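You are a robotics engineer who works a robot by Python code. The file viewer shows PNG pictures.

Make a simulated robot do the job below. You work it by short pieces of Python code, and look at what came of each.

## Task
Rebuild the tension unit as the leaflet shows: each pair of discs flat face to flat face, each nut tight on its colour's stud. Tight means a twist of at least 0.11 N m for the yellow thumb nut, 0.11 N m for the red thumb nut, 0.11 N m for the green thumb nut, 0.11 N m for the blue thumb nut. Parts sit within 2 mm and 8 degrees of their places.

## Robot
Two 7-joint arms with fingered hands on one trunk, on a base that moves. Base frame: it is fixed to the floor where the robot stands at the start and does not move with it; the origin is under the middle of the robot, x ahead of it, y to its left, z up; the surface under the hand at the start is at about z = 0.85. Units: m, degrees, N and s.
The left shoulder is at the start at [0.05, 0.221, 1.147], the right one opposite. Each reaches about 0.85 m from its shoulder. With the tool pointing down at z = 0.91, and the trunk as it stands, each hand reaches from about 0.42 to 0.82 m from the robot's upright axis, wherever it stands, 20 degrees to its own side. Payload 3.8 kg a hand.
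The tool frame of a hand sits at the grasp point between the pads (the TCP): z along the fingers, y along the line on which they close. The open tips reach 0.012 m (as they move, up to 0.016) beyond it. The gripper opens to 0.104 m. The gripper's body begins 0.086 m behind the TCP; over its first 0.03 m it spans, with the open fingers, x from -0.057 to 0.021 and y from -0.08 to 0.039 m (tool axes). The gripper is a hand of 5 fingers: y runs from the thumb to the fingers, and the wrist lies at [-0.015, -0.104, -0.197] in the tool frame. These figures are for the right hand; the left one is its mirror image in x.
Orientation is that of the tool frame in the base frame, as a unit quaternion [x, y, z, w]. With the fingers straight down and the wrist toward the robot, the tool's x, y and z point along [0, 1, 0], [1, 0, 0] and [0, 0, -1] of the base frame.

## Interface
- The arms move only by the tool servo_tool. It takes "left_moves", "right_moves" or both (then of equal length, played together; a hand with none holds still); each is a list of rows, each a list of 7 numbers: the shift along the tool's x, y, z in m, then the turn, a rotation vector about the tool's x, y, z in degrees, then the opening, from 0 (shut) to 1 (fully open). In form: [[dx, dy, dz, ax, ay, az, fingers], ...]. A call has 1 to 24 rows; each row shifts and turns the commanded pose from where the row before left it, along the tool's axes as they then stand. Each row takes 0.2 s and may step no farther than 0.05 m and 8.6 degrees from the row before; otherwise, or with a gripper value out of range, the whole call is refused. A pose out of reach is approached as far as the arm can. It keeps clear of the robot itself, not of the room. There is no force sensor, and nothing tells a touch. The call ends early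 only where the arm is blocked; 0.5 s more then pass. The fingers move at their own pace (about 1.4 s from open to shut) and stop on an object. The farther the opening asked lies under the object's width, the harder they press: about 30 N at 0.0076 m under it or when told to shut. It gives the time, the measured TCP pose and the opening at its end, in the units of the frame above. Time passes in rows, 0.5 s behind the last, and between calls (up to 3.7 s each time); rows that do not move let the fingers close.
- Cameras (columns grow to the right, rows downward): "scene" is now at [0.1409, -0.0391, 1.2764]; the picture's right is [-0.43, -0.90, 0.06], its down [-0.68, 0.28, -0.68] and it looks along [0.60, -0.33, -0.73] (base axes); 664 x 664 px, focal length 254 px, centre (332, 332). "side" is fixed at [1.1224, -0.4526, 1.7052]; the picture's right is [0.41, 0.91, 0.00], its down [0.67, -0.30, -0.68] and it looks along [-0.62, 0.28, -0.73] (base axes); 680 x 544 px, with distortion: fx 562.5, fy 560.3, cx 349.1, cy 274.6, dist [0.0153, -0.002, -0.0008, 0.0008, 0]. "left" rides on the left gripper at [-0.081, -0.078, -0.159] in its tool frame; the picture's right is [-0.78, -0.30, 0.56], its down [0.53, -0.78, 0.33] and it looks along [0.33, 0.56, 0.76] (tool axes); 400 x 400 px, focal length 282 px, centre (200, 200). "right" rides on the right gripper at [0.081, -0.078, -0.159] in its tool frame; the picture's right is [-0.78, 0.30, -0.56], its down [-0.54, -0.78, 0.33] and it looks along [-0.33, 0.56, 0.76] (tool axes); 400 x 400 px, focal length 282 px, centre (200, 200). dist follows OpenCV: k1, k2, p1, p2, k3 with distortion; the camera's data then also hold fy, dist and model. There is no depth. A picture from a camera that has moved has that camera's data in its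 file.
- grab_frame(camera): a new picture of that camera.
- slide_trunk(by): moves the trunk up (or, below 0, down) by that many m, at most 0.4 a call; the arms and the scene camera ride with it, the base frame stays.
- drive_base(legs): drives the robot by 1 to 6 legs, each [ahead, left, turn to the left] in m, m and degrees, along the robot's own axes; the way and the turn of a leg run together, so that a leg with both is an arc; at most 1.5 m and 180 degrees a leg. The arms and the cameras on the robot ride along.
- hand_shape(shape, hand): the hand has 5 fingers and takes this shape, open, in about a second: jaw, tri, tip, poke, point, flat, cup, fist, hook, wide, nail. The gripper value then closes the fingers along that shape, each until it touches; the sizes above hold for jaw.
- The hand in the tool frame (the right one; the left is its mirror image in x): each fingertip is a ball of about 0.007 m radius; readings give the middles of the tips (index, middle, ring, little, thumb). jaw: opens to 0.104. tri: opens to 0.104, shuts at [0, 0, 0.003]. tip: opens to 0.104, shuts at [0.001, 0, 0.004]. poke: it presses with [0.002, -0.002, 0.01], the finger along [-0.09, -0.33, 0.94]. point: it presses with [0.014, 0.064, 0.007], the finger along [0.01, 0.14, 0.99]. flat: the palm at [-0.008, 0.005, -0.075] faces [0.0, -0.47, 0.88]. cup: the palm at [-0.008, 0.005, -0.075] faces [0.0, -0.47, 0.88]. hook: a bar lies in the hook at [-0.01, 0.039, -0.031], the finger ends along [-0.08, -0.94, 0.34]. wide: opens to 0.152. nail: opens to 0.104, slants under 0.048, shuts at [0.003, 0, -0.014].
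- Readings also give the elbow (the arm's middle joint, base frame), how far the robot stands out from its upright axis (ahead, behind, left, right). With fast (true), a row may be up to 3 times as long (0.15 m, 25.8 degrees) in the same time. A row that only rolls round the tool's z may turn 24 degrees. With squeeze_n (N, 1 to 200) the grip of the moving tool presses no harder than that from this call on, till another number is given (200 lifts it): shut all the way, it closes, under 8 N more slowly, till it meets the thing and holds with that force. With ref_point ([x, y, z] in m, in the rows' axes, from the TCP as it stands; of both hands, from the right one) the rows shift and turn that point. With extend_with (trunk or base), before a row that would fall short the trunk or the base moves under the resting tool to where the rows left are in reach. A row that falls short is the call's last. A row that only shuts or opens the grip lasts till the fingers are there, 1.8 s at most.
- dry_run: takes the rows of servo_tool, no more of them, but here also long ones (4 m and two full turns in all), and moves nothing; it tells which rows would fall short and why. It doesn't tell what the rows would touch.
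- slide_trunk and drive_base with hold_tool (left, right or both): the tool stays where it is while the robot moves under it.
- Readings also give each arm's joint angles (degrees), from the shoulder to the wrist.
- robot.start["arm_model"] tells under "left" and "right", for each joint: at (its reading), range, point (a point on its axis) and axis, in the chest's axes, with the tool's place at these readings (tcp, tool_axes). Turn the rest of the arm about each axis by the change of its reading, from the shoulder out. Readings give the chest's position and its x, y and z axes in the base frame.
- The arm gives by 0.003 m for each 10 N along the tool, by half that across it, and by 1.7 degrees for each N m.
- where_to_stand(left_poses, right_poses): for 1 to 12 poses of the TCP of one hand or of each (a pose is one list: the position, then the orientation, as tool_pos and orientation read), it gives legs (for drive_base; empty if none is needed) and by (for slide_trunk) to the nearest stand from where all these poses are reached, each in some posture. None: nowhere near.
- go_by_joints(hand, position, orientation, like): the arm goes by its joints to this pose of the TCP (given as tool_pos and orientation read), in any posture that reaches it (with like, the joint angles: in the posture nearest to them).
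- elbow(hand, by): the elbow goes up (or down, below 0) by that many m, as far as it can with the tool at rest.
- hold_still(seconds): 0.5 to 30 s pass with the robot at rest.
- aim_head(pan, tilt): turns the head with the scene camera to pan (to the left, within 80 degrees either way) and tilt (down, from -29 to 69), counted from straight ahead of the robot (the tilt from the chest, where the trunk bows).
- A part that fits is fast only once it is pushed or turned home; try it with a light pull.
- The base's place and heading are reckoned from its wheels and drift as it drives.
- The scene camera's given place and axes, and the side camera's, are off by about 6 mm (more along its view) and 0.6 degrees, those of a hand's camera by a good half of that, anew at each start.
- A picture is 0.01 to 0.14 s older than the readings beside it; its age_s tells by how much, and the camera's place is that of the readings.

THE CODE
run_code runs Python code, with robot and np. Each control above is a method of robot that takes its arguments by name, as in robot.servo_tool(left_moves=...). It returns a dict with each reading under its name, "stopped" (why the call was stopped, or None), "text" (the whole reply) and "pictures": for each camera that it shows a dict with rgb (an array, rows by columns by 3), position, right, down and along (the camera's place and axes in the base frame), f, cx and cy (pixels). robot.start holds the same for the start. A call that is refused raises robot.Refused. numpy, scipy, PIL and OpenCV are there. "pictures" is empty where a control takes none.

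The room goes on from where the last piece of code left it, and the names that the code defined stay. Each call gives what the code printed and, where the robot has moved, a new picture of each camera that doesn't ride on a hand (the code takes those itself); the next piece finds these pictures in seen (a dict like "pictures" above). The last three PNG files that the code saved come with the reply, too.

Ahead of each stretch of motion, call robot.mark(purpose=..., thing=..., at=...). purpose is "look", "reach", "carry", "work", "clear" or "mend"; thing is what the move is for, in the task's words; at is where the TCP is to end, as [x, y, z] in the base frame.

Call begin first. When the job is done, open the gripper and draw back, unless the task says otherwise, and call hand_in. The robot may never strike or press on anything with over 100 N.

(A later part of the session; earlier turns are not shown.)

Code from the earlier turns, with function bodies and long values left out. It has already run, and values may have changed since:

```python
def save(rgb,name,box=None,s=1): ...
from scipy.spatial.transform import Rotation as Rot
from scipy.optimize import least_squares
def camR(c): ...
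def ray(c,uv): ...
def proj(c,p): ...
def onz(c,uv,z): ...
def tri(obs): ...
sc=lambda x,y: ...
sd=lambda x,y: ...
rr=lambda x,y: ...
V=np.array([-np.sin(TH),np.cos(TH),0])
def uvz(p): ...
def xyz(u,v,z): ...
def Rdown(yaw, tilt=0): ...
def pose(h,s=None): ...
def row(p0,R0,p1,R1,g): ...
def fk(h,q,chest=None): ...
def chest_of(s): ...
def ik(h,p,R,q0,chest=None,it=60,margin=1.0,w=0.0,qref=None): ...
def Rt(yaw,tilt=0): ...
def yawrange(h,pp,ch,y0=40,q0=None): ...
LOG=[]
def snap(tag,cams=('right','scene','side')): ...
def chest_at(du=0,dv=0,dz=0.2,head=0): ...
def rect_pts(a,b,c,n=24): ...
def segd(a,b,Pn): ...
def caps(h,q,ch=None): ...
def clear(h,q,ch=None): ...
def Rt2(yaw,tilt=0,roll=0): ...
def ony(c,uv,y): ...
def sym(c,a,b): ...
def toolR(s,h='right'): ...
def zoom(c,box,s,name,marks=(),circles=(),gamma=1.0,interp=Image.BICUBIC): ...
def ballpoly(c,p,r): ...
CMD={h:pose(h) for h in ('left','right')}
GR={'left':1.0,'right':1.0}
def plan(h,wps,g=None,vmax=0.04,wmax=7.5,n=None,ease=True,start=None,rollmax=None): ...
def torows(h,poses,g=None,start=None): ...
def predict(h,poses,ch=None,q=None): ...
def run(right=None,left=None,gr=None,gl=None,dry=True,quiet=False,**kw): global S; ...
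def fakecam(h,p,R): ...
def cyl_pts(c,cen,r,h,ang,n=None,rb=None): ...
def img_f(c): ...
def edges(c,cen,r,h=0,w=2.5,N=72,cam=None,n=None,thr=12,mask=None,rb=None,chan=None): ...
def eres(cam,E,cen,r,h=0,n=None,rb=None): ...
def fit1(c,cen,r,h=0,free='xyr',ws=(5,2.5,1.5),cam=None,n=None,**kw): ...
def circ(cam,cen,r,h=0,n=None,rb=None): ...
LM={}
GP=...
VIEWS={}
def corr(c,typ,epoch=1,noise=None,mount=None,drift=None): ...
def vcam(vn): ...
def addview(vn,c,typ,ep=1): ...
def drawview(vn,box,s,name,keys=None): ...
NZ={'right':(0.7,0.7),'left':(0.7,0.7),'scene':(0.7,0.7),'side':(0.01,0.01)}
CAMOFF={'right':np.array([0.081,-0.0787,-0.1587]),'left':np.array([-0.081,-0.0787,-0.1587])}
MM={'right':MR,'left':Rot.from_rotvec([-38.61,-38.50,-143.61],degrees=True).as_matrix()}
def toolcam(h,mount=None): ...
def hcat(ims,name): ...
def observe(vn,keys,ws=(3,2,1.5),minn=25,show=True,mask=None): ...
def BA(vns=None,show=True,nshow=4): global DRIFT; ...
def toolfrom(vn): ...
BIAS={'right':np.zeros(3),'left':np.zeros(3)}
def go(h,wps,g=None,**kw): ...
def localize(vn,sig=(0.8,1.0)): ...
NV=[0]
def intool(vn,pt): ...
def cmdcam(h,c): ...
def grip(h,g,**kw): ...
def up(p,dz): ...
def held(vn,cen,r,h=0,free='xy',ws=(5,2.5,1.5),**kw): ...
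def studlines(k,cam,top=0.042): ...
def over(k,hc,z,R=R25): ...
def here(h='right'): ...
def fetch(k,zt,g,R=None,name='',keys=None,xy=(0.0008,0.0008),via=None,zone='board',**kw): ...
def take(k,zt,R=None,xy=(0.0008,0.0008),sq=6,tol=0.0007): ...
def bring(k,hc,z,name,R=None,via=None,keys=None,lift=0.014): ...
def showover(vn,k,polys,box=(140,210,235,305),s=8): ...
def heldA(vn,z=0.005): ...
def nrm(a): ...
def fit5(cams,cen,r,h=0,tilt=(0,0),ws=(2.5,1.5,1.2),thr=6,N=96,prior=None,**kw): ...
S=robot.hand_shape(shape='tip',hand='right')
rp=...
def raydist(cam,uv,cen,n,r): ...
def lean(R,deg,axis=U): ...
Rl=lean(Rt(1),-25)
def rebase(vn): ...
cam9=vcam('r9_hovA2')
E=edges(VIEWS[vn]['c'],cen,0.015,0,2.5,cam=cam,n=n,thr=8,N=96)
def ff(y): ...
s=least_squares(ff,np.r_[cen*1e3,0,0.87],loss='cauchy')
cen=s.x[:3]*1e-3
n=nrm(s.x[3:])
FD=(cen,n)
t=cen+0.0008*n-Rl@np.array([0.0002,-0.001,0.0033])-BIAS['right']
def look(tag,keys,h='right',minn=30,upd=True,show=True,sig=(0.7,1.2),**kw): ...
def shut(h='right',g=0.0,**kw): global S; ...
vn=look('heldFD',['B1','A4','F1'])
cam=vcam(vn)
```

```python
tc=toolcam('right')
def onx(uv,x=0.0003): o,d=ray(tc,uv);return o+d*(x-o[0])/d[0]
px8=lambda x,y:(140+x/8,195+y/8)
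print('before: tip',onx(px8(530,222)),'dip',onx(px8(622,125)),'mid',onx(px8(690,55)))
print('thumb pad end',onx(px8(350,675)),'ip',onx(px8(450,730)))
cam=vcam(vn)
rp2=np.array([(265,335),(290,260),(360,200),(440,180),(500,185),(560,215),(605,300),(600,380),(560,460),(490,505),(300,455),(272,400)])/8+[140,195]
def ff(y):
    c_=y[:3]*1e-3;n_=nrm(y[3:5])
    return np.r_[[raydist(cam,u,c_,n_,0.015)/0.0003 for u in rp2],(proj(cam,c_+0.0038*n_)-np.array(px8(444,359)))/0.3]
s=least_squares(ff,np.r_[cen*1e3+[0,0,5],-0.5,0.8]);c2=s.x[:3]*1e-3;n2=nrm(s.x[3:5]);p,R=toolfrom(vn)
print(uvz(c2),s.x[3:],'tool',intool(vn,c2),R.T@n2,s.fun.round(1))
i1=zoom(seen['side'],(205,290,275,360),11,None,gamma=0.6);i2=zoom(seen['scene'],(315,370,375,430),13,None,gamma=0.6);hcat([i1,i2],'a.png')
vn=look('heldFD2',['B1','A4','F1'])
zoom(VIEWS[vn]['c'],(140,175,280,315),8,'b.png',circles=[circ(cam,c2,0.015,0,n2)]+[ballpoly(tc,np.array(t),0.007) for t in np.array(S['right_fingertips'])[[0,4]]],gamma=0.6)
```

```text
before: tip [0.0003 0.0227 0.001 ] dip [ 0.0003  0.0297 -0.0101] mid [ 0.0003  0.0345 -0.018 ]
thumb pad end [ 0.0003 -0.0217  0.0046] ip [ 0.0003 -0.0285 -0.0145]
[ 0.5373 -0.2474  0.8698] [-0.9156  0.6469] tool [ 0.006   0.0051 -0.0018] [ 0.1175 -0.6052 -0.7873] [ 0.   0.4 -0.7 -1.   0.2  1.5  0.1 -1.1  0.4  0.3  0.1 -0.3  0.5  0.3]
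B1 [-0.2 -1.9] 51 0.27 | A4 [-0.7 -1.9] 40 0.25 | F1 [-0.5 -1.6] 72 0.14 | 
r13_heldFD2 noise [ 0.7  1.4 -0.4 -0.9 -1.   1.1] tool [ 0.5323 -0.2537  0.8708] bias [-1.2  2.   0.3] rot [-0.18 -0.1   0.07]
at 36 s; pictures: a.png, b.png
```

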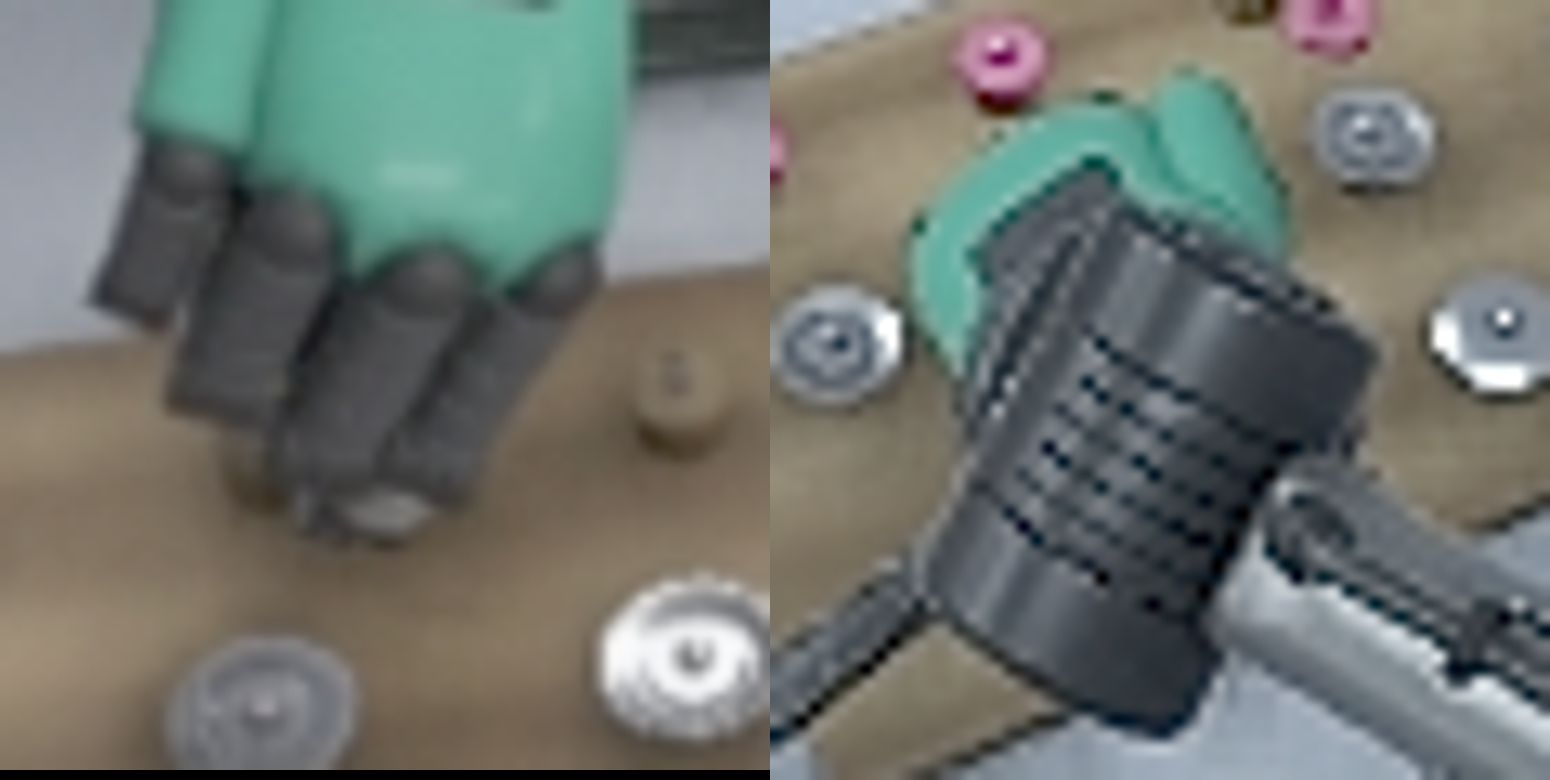

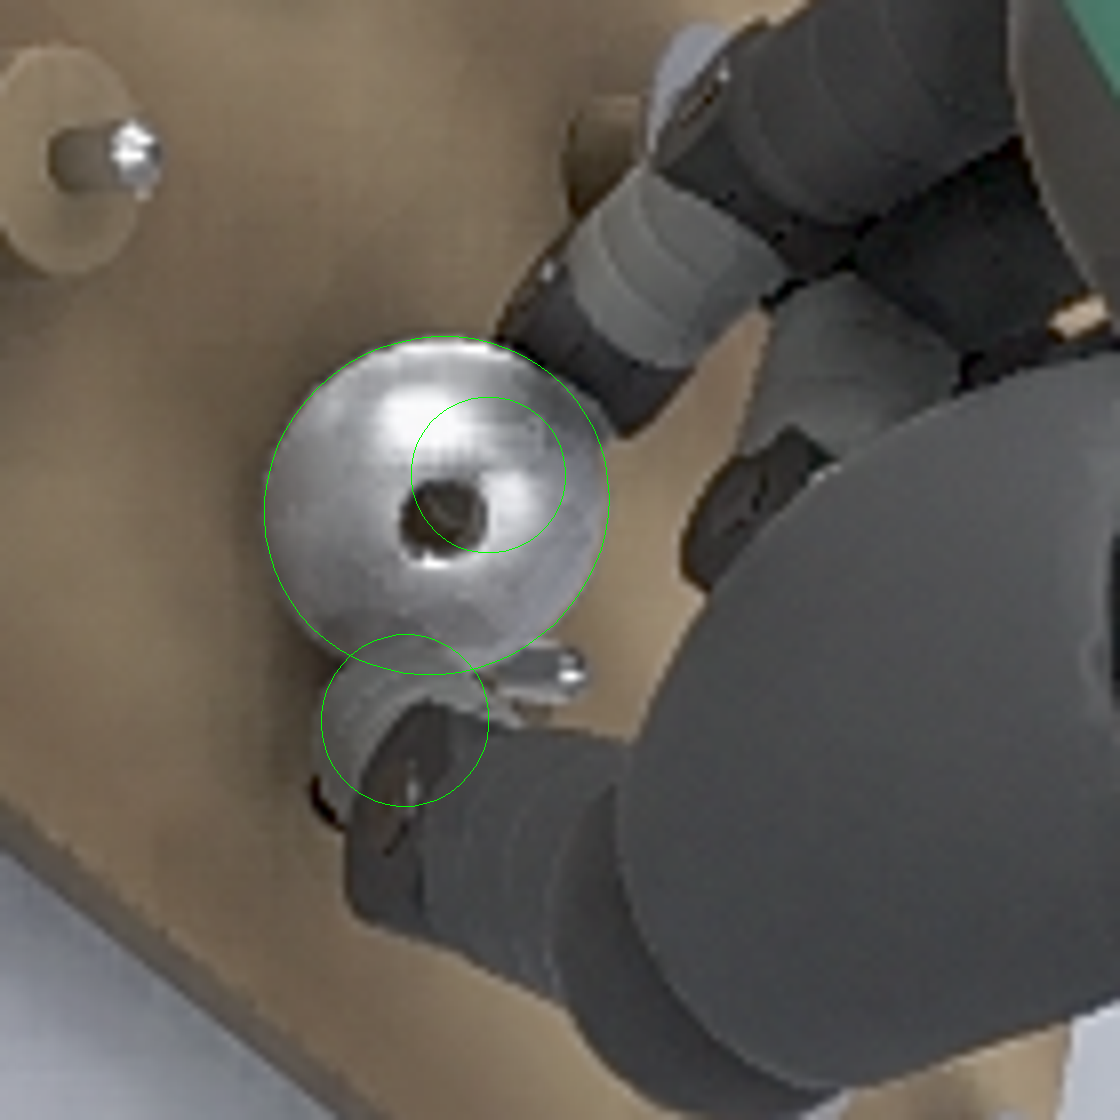

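```python
t=here()+0.014*V+np.array([0,0,0.0005])
run([((here()+t)/2,Rl),(t,Rl)],gr=0.0,dry=False)
vn=look('drag',['B1','A4','F1'])
i1=zoom(VIEWS[vn]['c'],(140,195,260,315),6,None,gamma=0.7)
i1.save('a.png');print(S['right_fingertips'])
```

```text
right t 37.4 uvz [ 0.5331 -0.2399  0.8719] err mm [-0.4  1.8  0.9] deg [-0.25 -0.08  0.02] w 0.0158 q [0.3, 21.8, -25.7, 100.4, -18.6, -68.2, 25.9]
B1 [ 1.9 -2. ] 47 0.27 | A4 [ 0.5 -3.9] 43 0.22 | F1 [ 2.2 -1.7] 72 0.21 | 
r14_drag noise [-0.1  0.9 -1.5 -1.1 -0.6  1. ] tool [ 0.533  -0.2392  0.8706] bias [-0.5  2.6 -0.4] rot [-0.19 -0.08  0.07]
[[0.0006, 0.0123, 0.0031], [-0.0079, -0.0039, -0.0531], [-0.0252, -0.0056, -0.0613], [-0.0364, -0.0069, -0.0669], [-0.0001, -0.0114, 0.0018]]
at 37 s; pictures: scene, side, a.png
```

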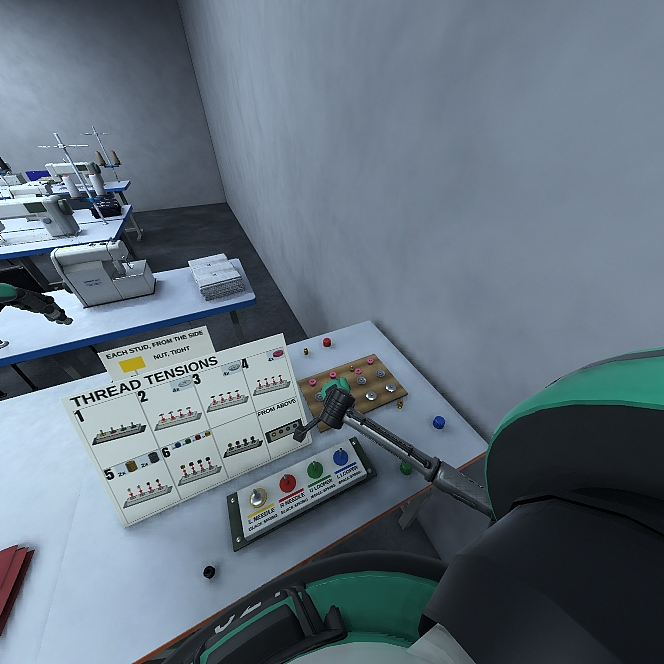

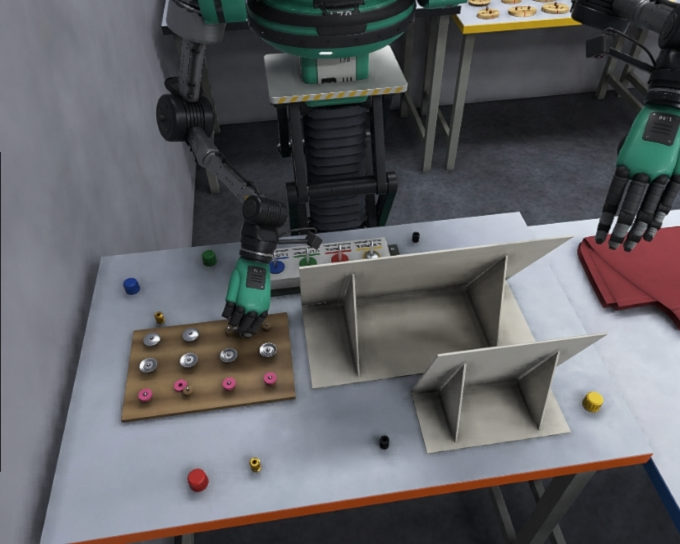

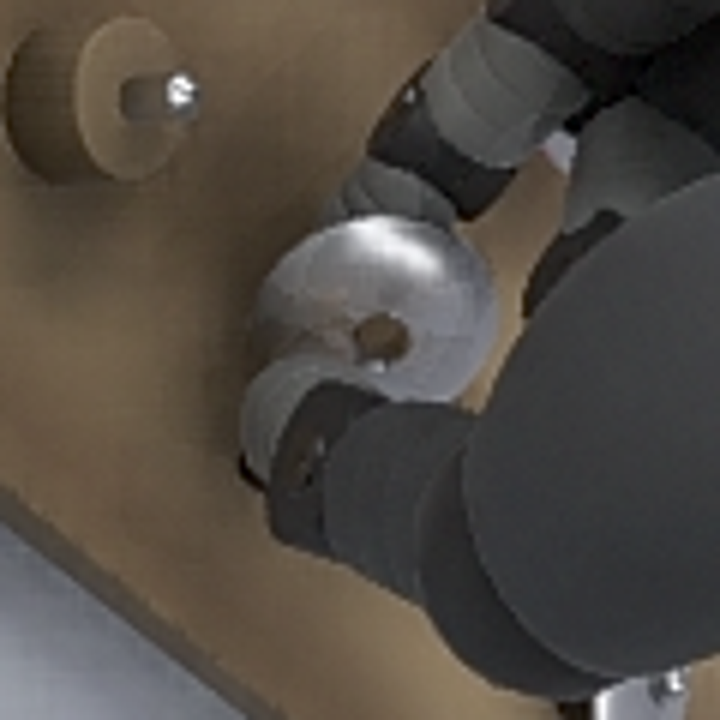

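```python
shut(g=0.45)
vn=look('rel',['B1','A4','F1'])
zoom(VIEWS[vn]['c'],(110,175,280,335),6,'a.png',gamma=0.7)
```

```text
t 38.5 w 0.0499 [-0.0002, 0.0322, 0.0041] [-0.0082, -0.0041, -0.0465] [-0.0007, -0.0315, 0.0022] None
B1 [ 2.4 -2.5] 39 0.34 | A4 [ 0.9 -3.6] 40 0.21 | F1 [ 2.9 -2.2] 72 0.22 | 
r15_rel noise [-0.3  1.5 -1.7 -2.3  0.4  0.8] tool [ 0.5326 -0.239   0.8709] bias [-0.9  2.7 -0. ] rot [-0.18 -0.11  0.07]
at 38 s; pictures: scene, side, a.png
```

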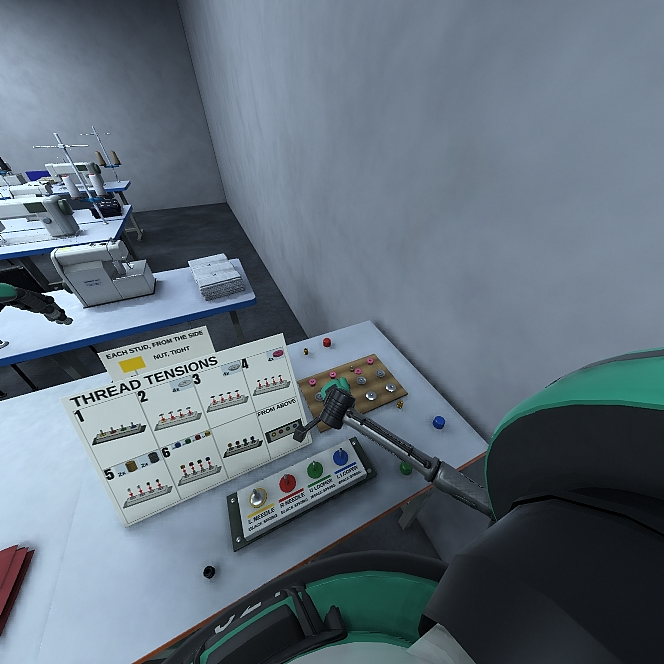

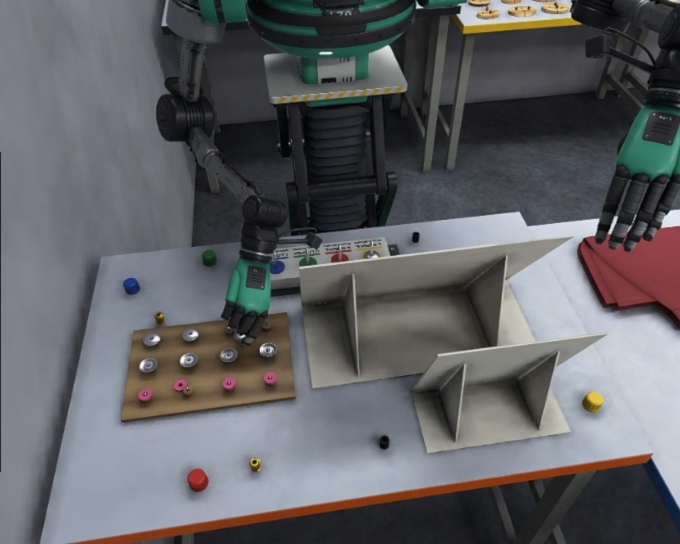

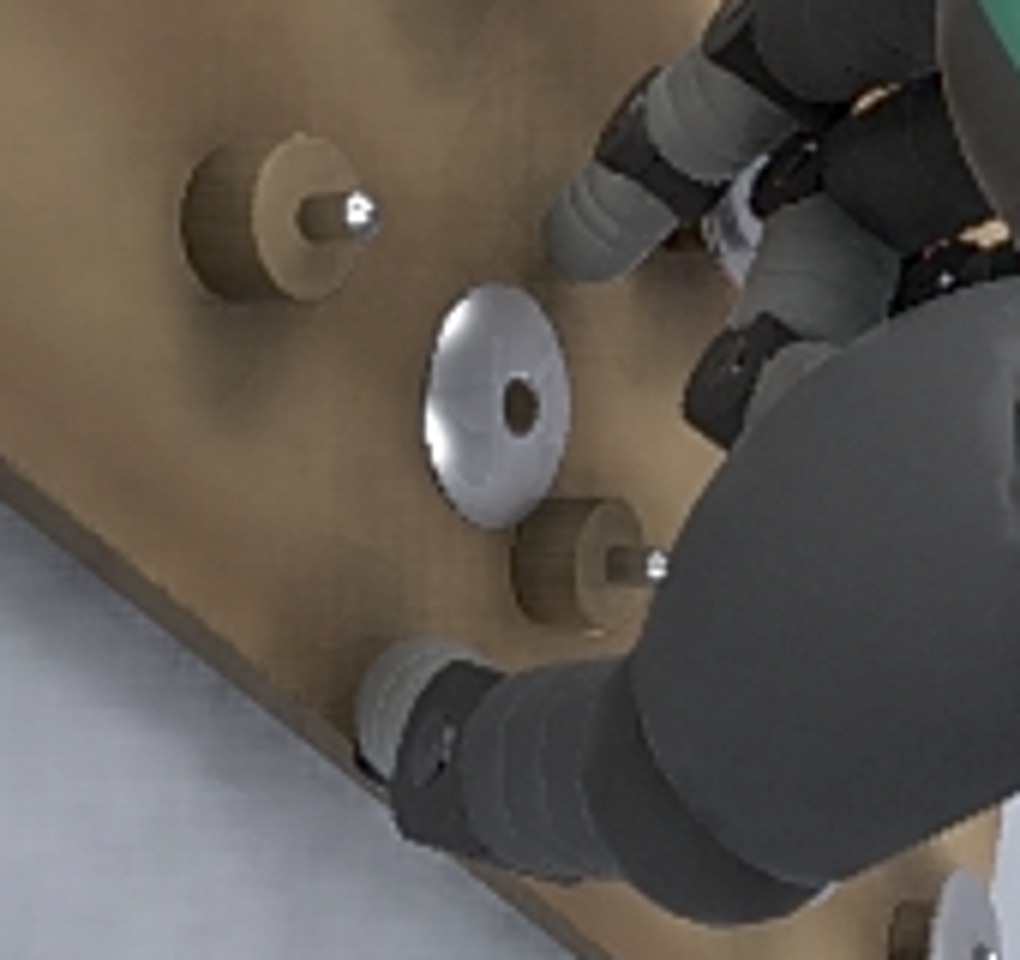

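```python
cam=vcam(vn)
f=fit1(VIEWS[vn]['c'],onz(cam,(110+497/6,175+404/6),0.8586),0.015,0,free='xy',cam=cam,ws=(2.5,1.5));print(uvz(f['c']),f['n'])
fz=fit1(VIEWS[vn]['c'],f['c'],0.015,0,free='xyz',cam=cam,ws=(1.5,1.2));print(uvz(fz['c']),fz['n'])
LM['D']=dict(c=f['c'],g='D');GP['D']=dict(z=0.8586,r=0.015,h=0.0)
R10=Rt(10);BIAS['right']=xyz(-0.0005,0.0008,0.0002)
go('right',[(here()+np.array([0,0,0.018]),lean(Rt(3),-17)),(np.r_[f['c'][:2],0.903],R10)],vmax=0.015,wmax=7)
S=robot.hand_shape(shape='nail',hand='right');GR['right']=1.0
print(S['right_fingertips'])
vn=look('hovD',['B1','B2','A4','F1'])
cam=vcam(vn)
f=fit1(VIEWS[vn]['c'],LM['D']['c'],0.015,0,free='xy',cam=cam,ws=(3,2,1.5));print(uvz(f['c']),f['n'])
drawview(vn,(60,130,340,400),4,'a.png',['D','A4','B1','B2'])
```

```text
[ 0.5432 -0.2466  0.8586] 68
[ 0.5424 -0.2453  0.8597] 70
right t 40.1 uvz [ 0.543  -0.2467  0.9048] err mm [-0.7  0.7  2. ] deg [-0.1  -0.4  -0.05] w 0.0457 q [-2.3, 32.4, -12.7, 104.8, 24.5, -56.7, 10.6]
[[0.0013, 0.0579, 0.0019], [-0.0082, -0.0041, -0.0465], [-0.0237, -0.0072, -0.0552], [-0.0358, -0.0082, -0.062], [0.0004, -0.0566, 0.002]]
B1 [ 1.9 -0.2] 71 0.23 | B2 [ 2.1 -1.1] 52 0.24 | A4 [ 1.5 -2.4] 60 0.31 | F1 [ 2.3 -0.3] 60 0.22 | 
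r16_hovD noise [-0.7  0.1 -1.6  1.2 -0.5  0. ] tool [ 0.5422 -0.2464  0.9032] bias [-1.5  0.9  0.4] rot [ 0.02 -0.23 -0.03]
[ 0.5434 -0.2461  0.8586] 48
at 41 s; pictures: scene, side, a.png
```

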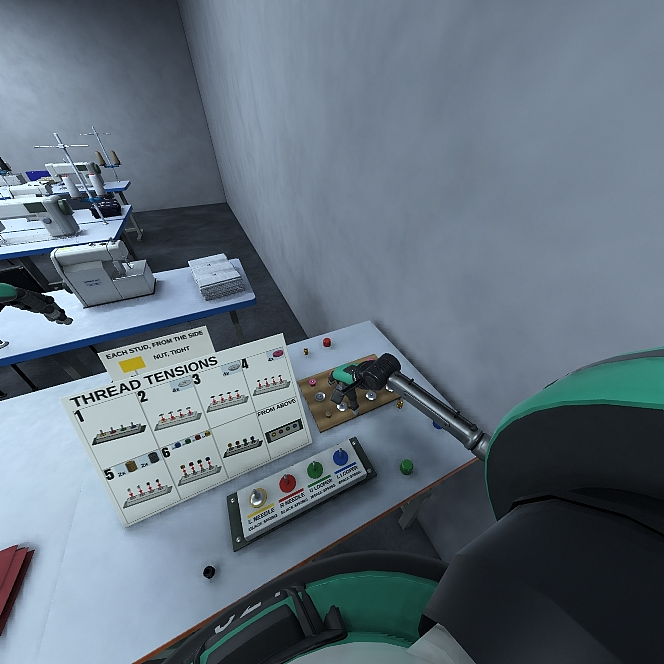

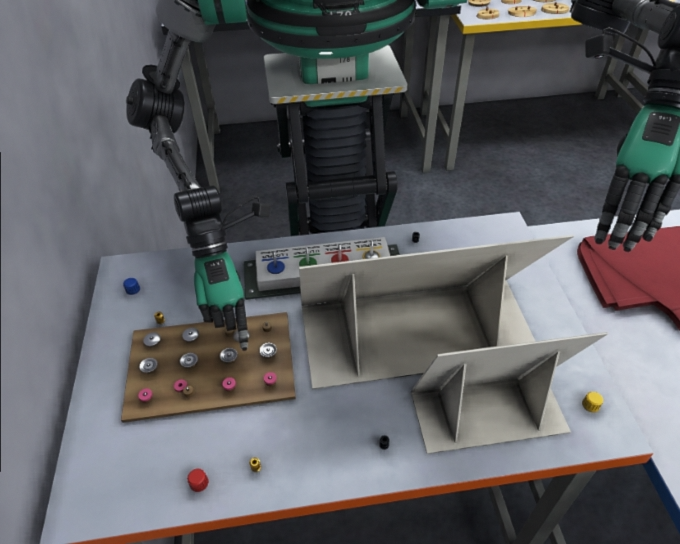

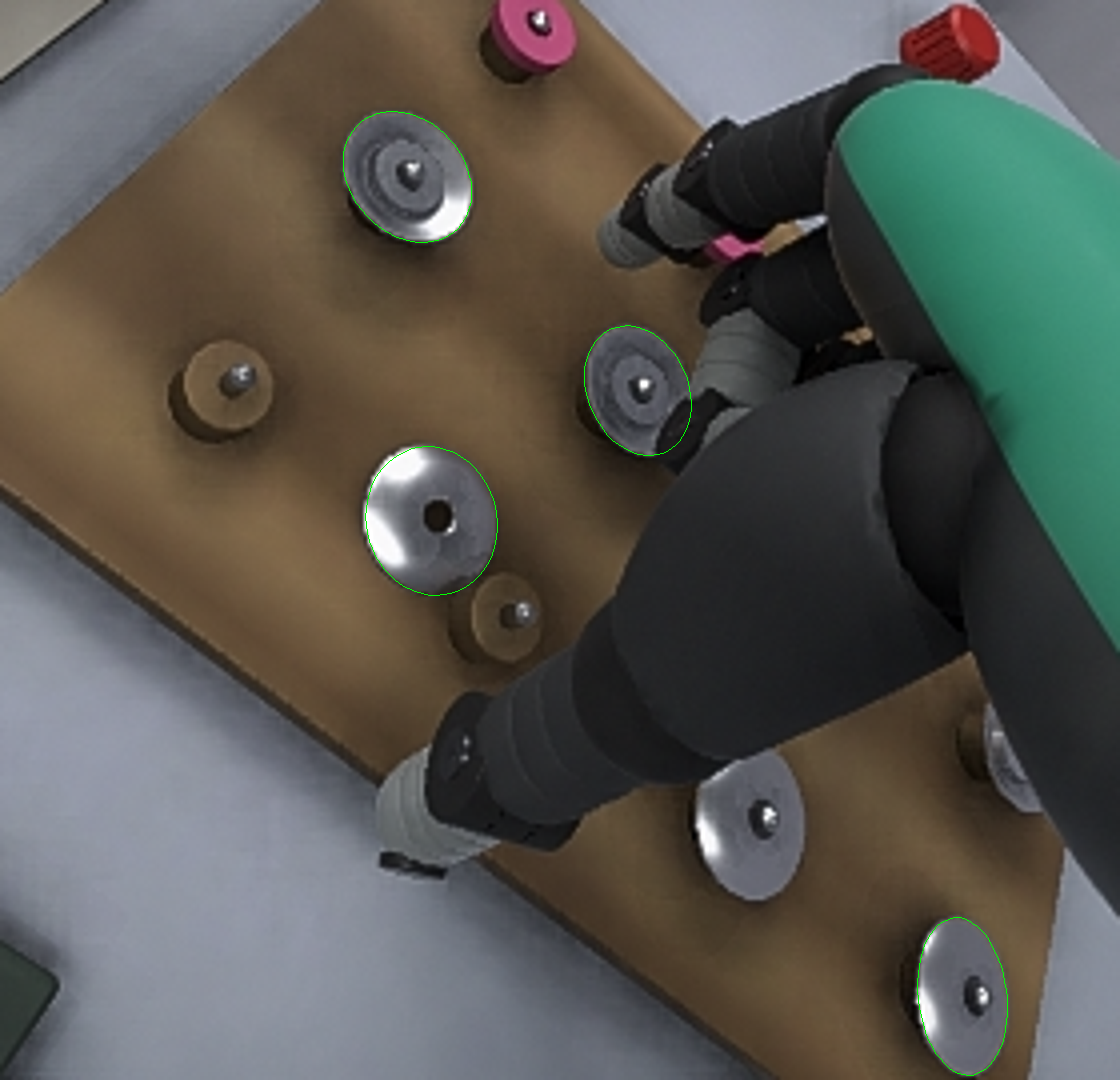

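```python
LM['D']['c']=xyz(0.5432,-0.2461,0.8586)
go('right',[(np.r_[LM['D']['c'][:2],0.878],R10)],g=0.39,n=4)
print(S['right_fingertips'])
vn=look('lowD',['B1','A3','A4','F1','D'])
print(intool(vn,LM['D']['c']))
zoom(VIEWS[vn]['c'],(130,175,280,325),7,'a.png',circles=[ballpoly(tc,np.array(t),0.007) for t in np.array(S['right_fingertips'])[[0,4]]],gamma=0.7)
```

```text
right t 42.3 uvz [ 0.5431 -0.2448  0.8772] err mm [-1.6  2.3 -0.4] deg [-0.1  -0.4  -0.05] w 0.0436 q [-2.2, 30.9, -14.0, 100.7, 23.2, -52.9, 9.8]
[[0.0015, 0.0282, -0.014], [-0.0082, -0.0041, -0.0465], [-0.0237, -0.0072, -0.0552], [-0.0358, -0.0082, -0.062], [0.0012, -0.0306, -0.0146]]
B1 [-0.1  0.4] 71 0.17 | A3 [0.  0.2] 47 0.16 | A4 [0.1 0.5] 48 0.26 | F1 [-0.7  0.4] 68 0.13 | D [-0.   0.4] 66 0.26 | 
r17_lowD noise [-0.6 -0.2 -0.  -0.2 -2.7 -0.2] tool [ 0.543  -0.2451  0.8774] bias [-1.7  2.  -0.2] rot [-0.06 -0.35 -0.04]
[-0.001  -0.0001  0.0188]
at 42 s; pictures: scene, side, a.png
```

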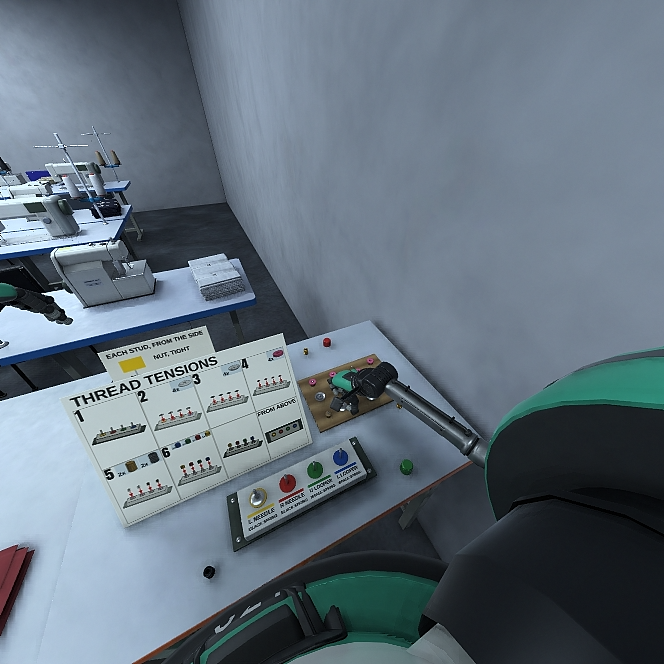

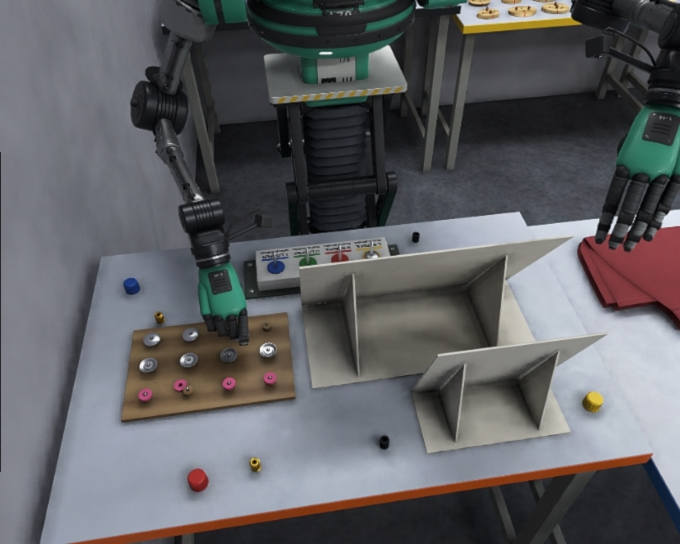

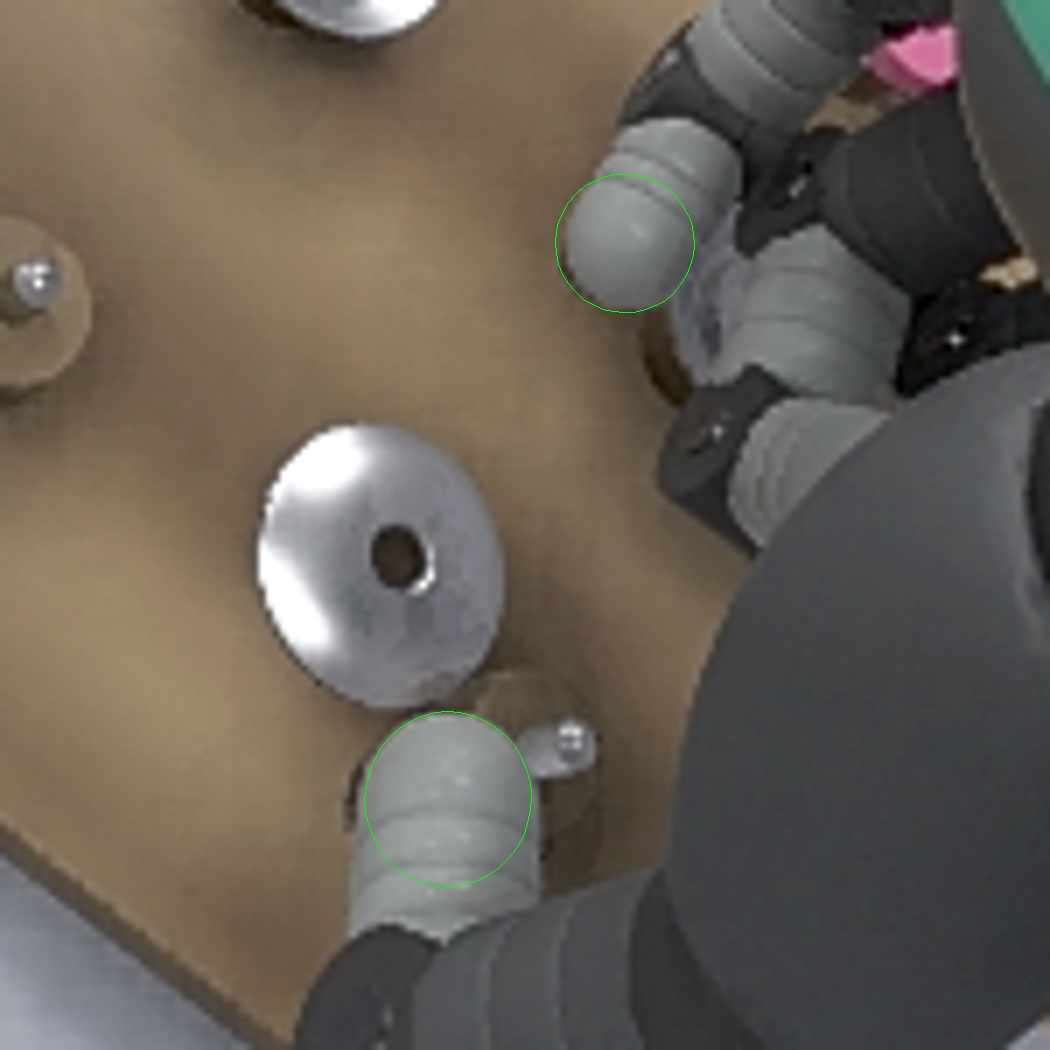

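```python
NC=np.array([0.0014,-0.0012,-0.0143])
t=LM['D']['c']+np.array([0,0,0.005])-R10@NC-BIAS['right'];print(uvz(t))
run([(up(t,0.016),R10),(up(t,0.007),R10),(up(t,0.003),R10),(t,R10)])
print(S['right_fingertips'])
vn=look('onboard',['B1','A3','A4','F1','D'],upd=False)
print(intool(vn,LM['D']['c']))
zoom(VIEWS[vn]['c'],(150,175,300,325),7,'a.png',circles=[ballpoly(tc,np.array(t),0.007) for t in np.array(S['right_fingertips'])[[0,4]]],gamma=0.7)
```

```text
[ 0.5463 -0.2492  0.8495]
right t 43.4 uvz [ 0.5447 -0.2481  0.8518] err mm [-1.7  1.2  2.3] deg [ 0.06 -0.41 -0.13] w 0.0411 q [-1.6, 29.8, -15.0, 95.5, 23.1, -48.6, 8.3]
[[0.0018, 0.027, -0.0143], [-0.0096, -0.0049, -0.047], [-0.0253, -0.0074, -0.0553], [-0.0358, -0.0082, -0.062], [0.0018, -0.028, -0.0163]]
B1 [0.3 0.2] 69 0.25 | A3 [ 0.3 -0.3] 66 0.25 | F1 [-0.6  0. ] 71 0.15 | D [ 0.3 -0. ] 53 0.23 | 
r18_onboard noise [-0.9 -0.  -0.4  0.1 -4.   0.2] tool [ 0.5445 -0.2481  0.8517] bias [-1.9  1.1  2.2] rot [ 0.04 -0.43 -0.05]
[ 0.0022 -0.0009 -0.0069]
at 43 s; pictures: scene, side, a.png
```

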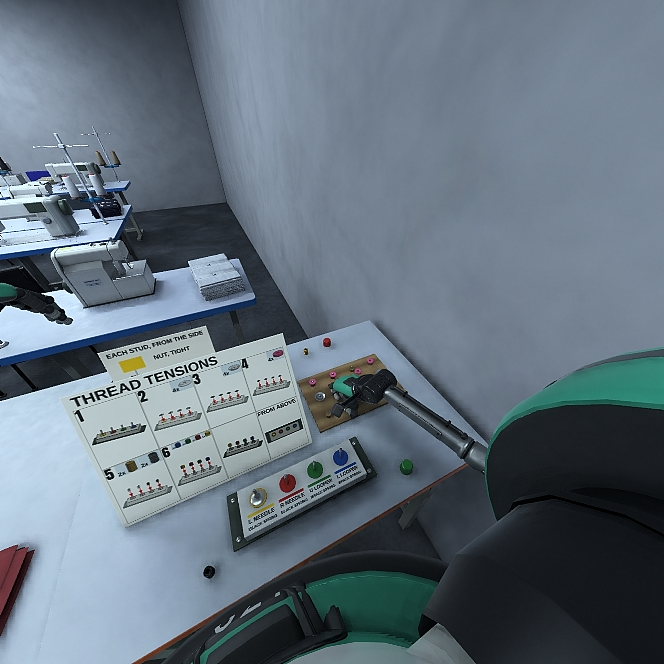

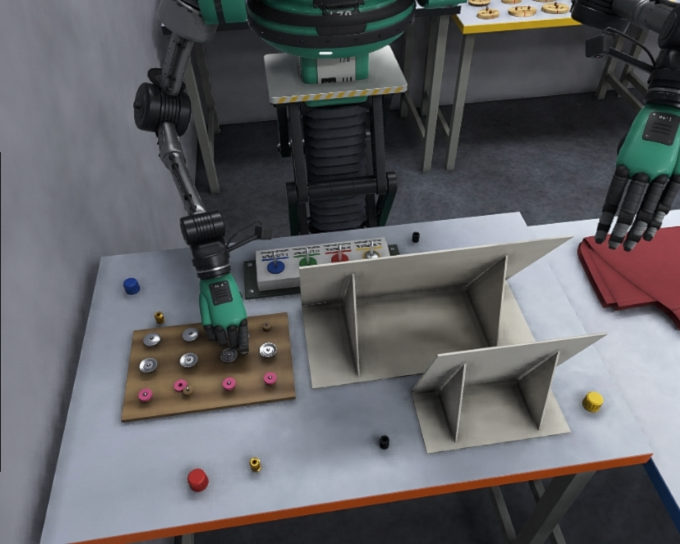

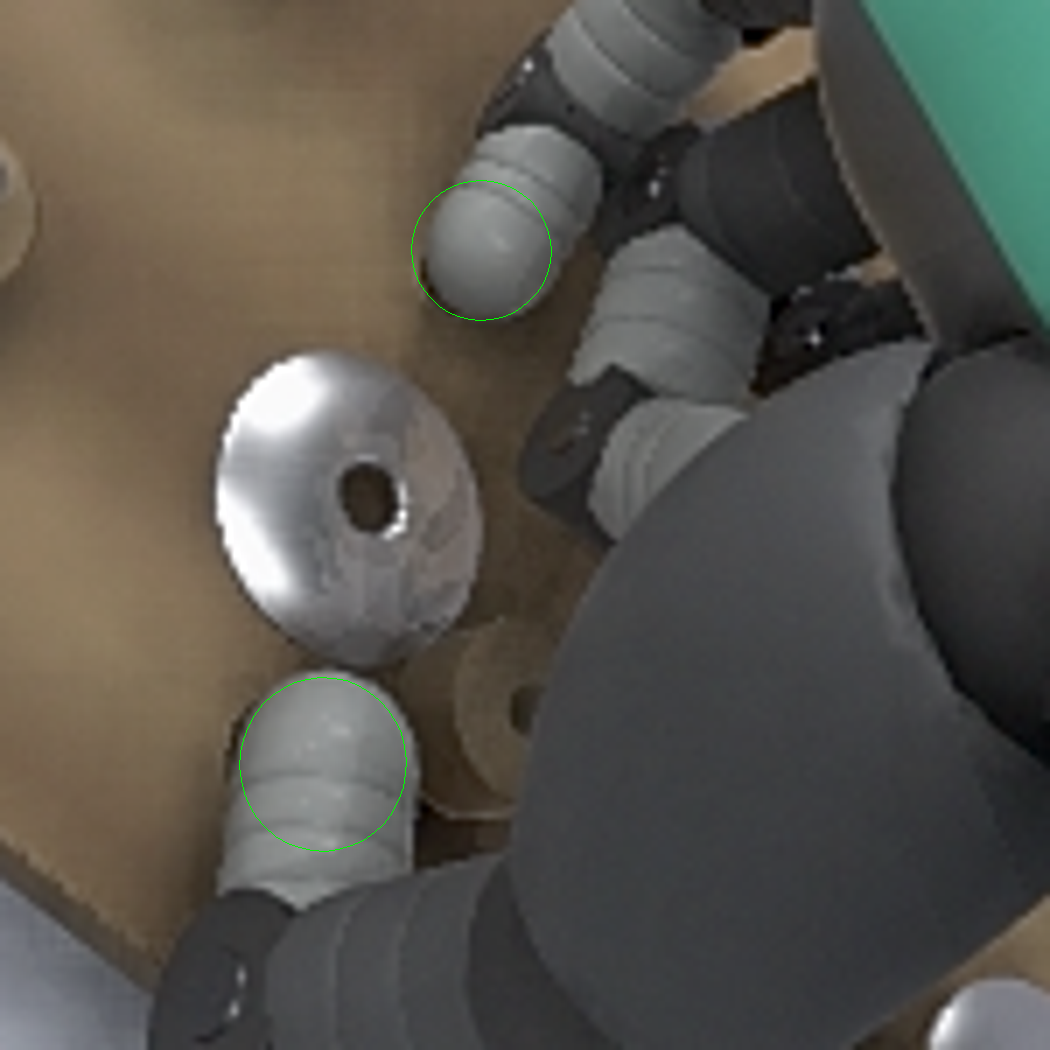

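```python
shut(squeeze_n=5)
vn=look('nailshut',['B1','A3','F1'],upd=False)
zoom(VIEWS[vn]['c'],(150,175,300,325),7,'a.png',circles=[circ(vcam(vn),LM['D']['c'],0.015)]+[ballpoly(tc,np.array(t),0.007) for t in np.array(S['right_fingertips'])[[0,4]]],gamma=0.7)
```

```text
t 44.1 w 0.0316 [0.002, 0.021, -0.0136] [-0.0096, -0.0049, -0.047] [0.0017, -0.0243, -0.0154] None
B1 [1.5 0.4] 69 0.22 | A3 [ 1.1 -1.5] 57 0.3 | F1 [0.9 0.4] 69 0.19 | 
r19_nailshut noise [-1.  -0.5 -1.5  1.1 -4.8 -0.2] tool [ 0.5457 -0.2477  0.8515] bias [-0.6  1.5  2.1] rot [ 0.05 -0.52 -0.08]
at 44 s; pictures: scene, side, a.png
```

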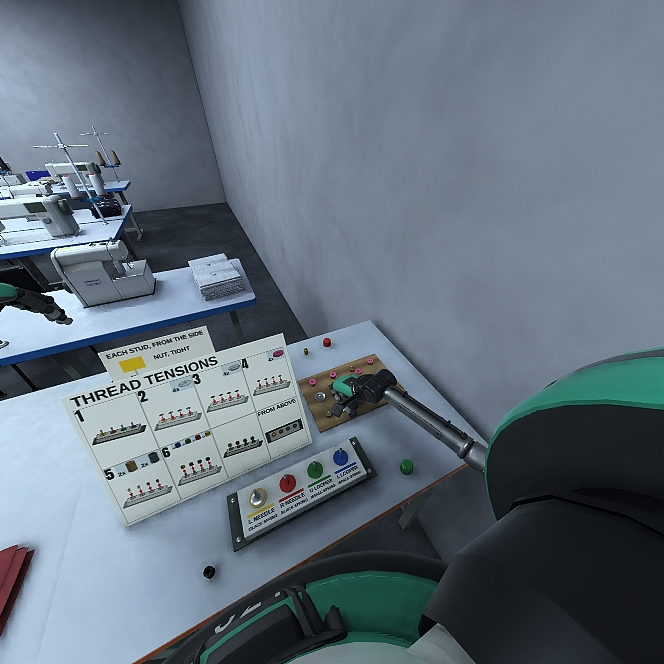

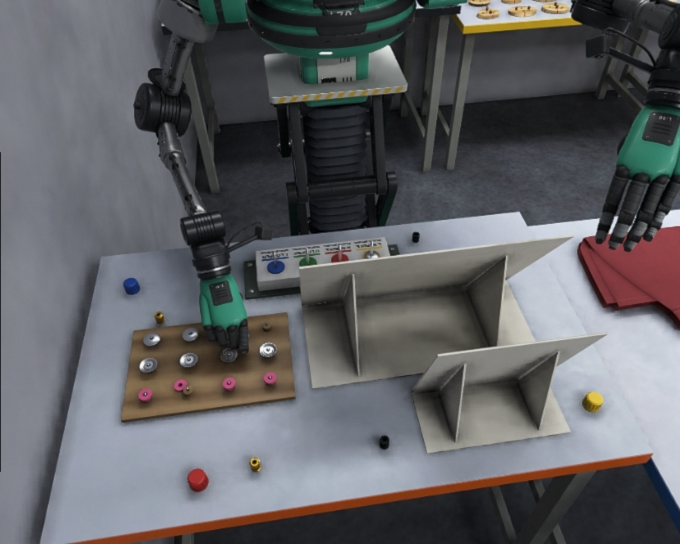

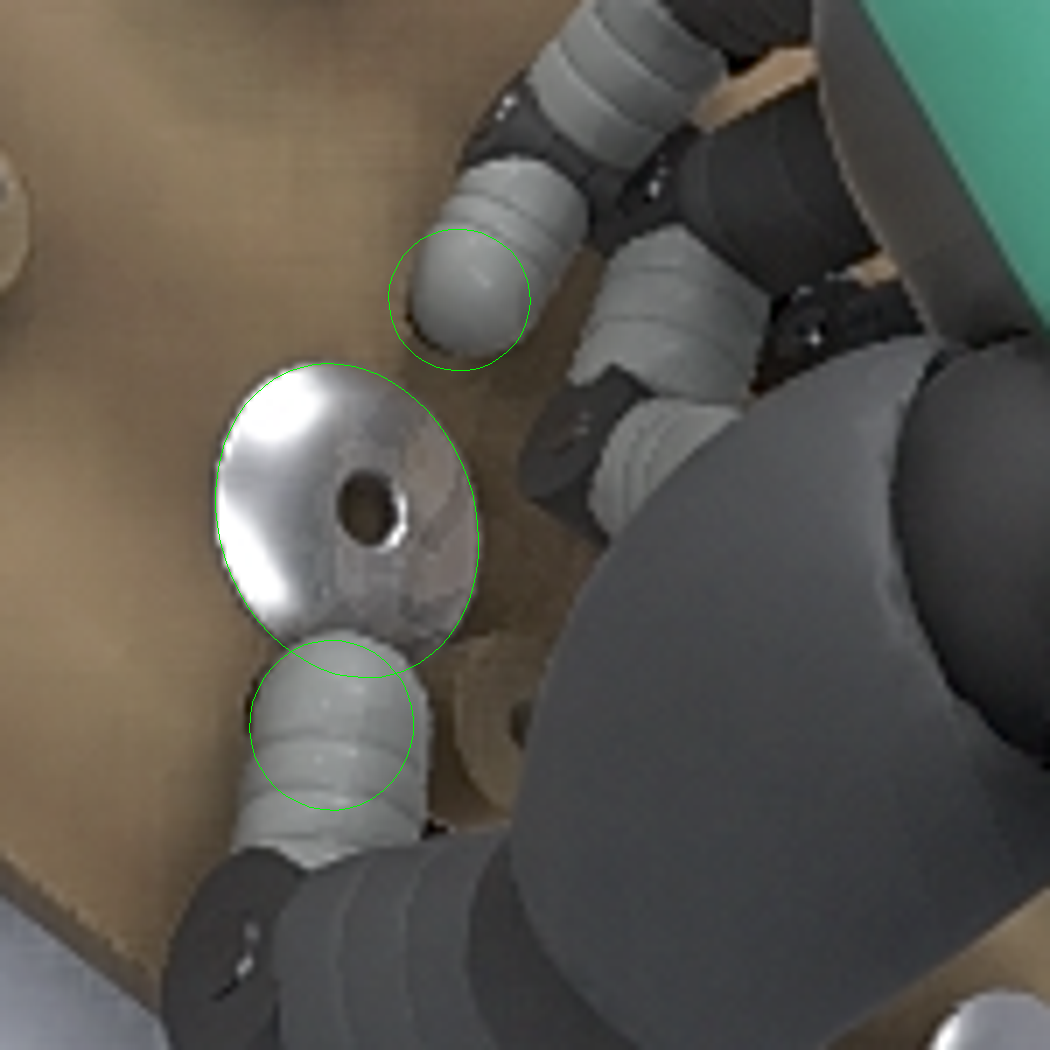

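```python
r=robot.grab_frame(camera='right');print(r['text'],r['taken'])
c=r['pictures']['right']
zoom(c,(150,175,300,325),7,'a.png',circles=[circ(vcam(vn),LM['D']['c'],0.015)],gamma=0.7)
```

```text
taken
at 44 s; pictures: a.png
```

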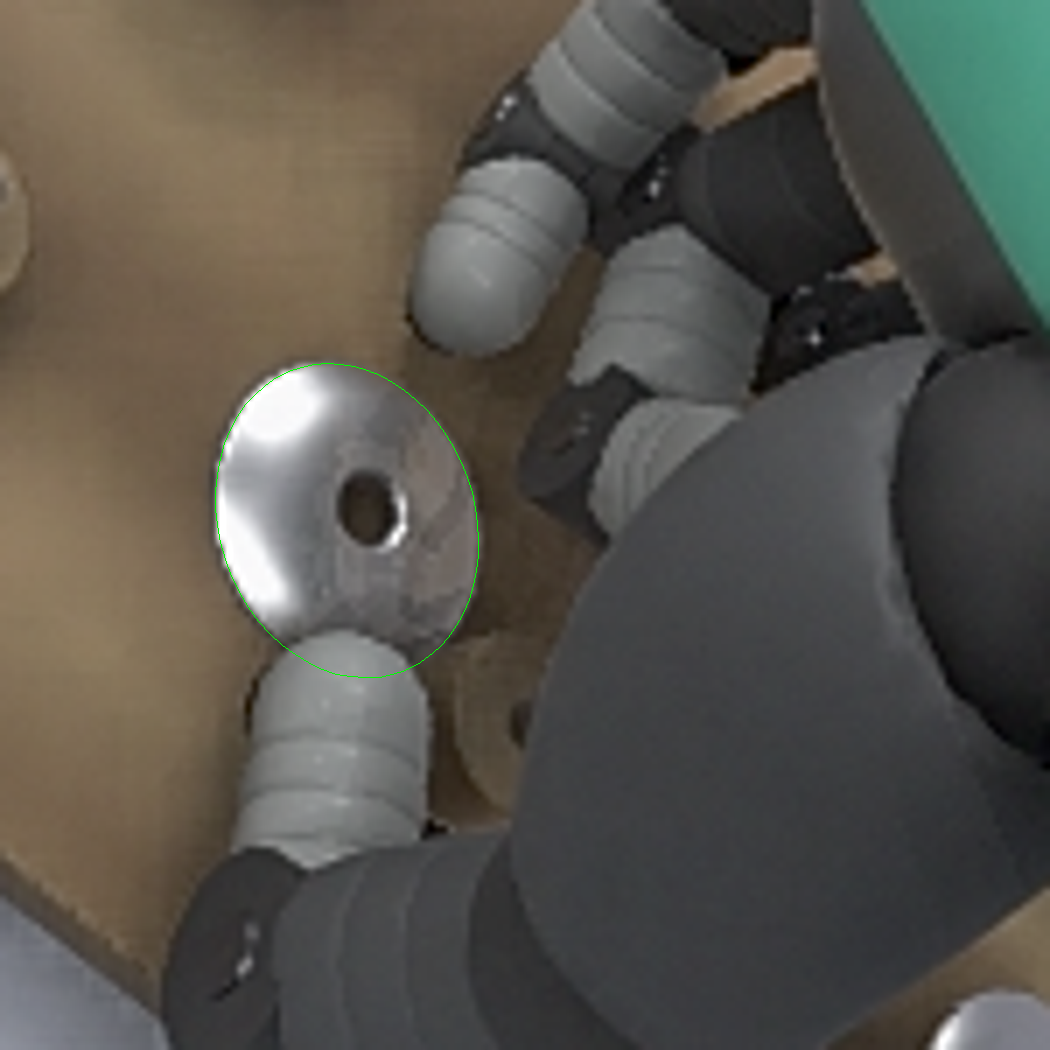

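```python
def wait(s=0.5,h='right'):
    global S
    S=robot.hold_still(seconds=s);print('t',S['time_s'],'w',S[h+'_gripper_width'],S[h+'_fingertips'][0],S[h+'_fingertips'][1],S[h+'_fingertips'][4])
wait(1.0)
vn=look('nailshut',['B1','A3','F1'],upd=False)
zoom(VIEWS[vn]['c'],(150,175,300,325),7,'a.png',circles=[circ(vcam(vn),LM['D']['c'],0.015)]+[ballpoly(tc,np.array(t),0.007) for t in np.array(S['right_fingertips'])[[0,4]]],gamma=0.7)
```

```text
t 45.1 w 0.0227 [0.0023, 0.0183, -0.0124] [-0.0092, -0.0036, -0.0517] [0.0012, -0.0209, -0.014]
B1 [ 0.8 -0.2] 63 0.25 | A3 [ 0.1 -2.1] 53 0.29 | F1 [ 0.3 -0.3] 63 0.19 | 
r20_nailshut noise [-0.2 -0.2 -1.6  0.9 -4.9  0.8] tool [ 0.5446 -0.2477  0.852 ] bias [-1.7  1.5  2.5] rot [ 0.04 -0.52 -0.02]
at 45 s; pictures: scene, side, a.png
```

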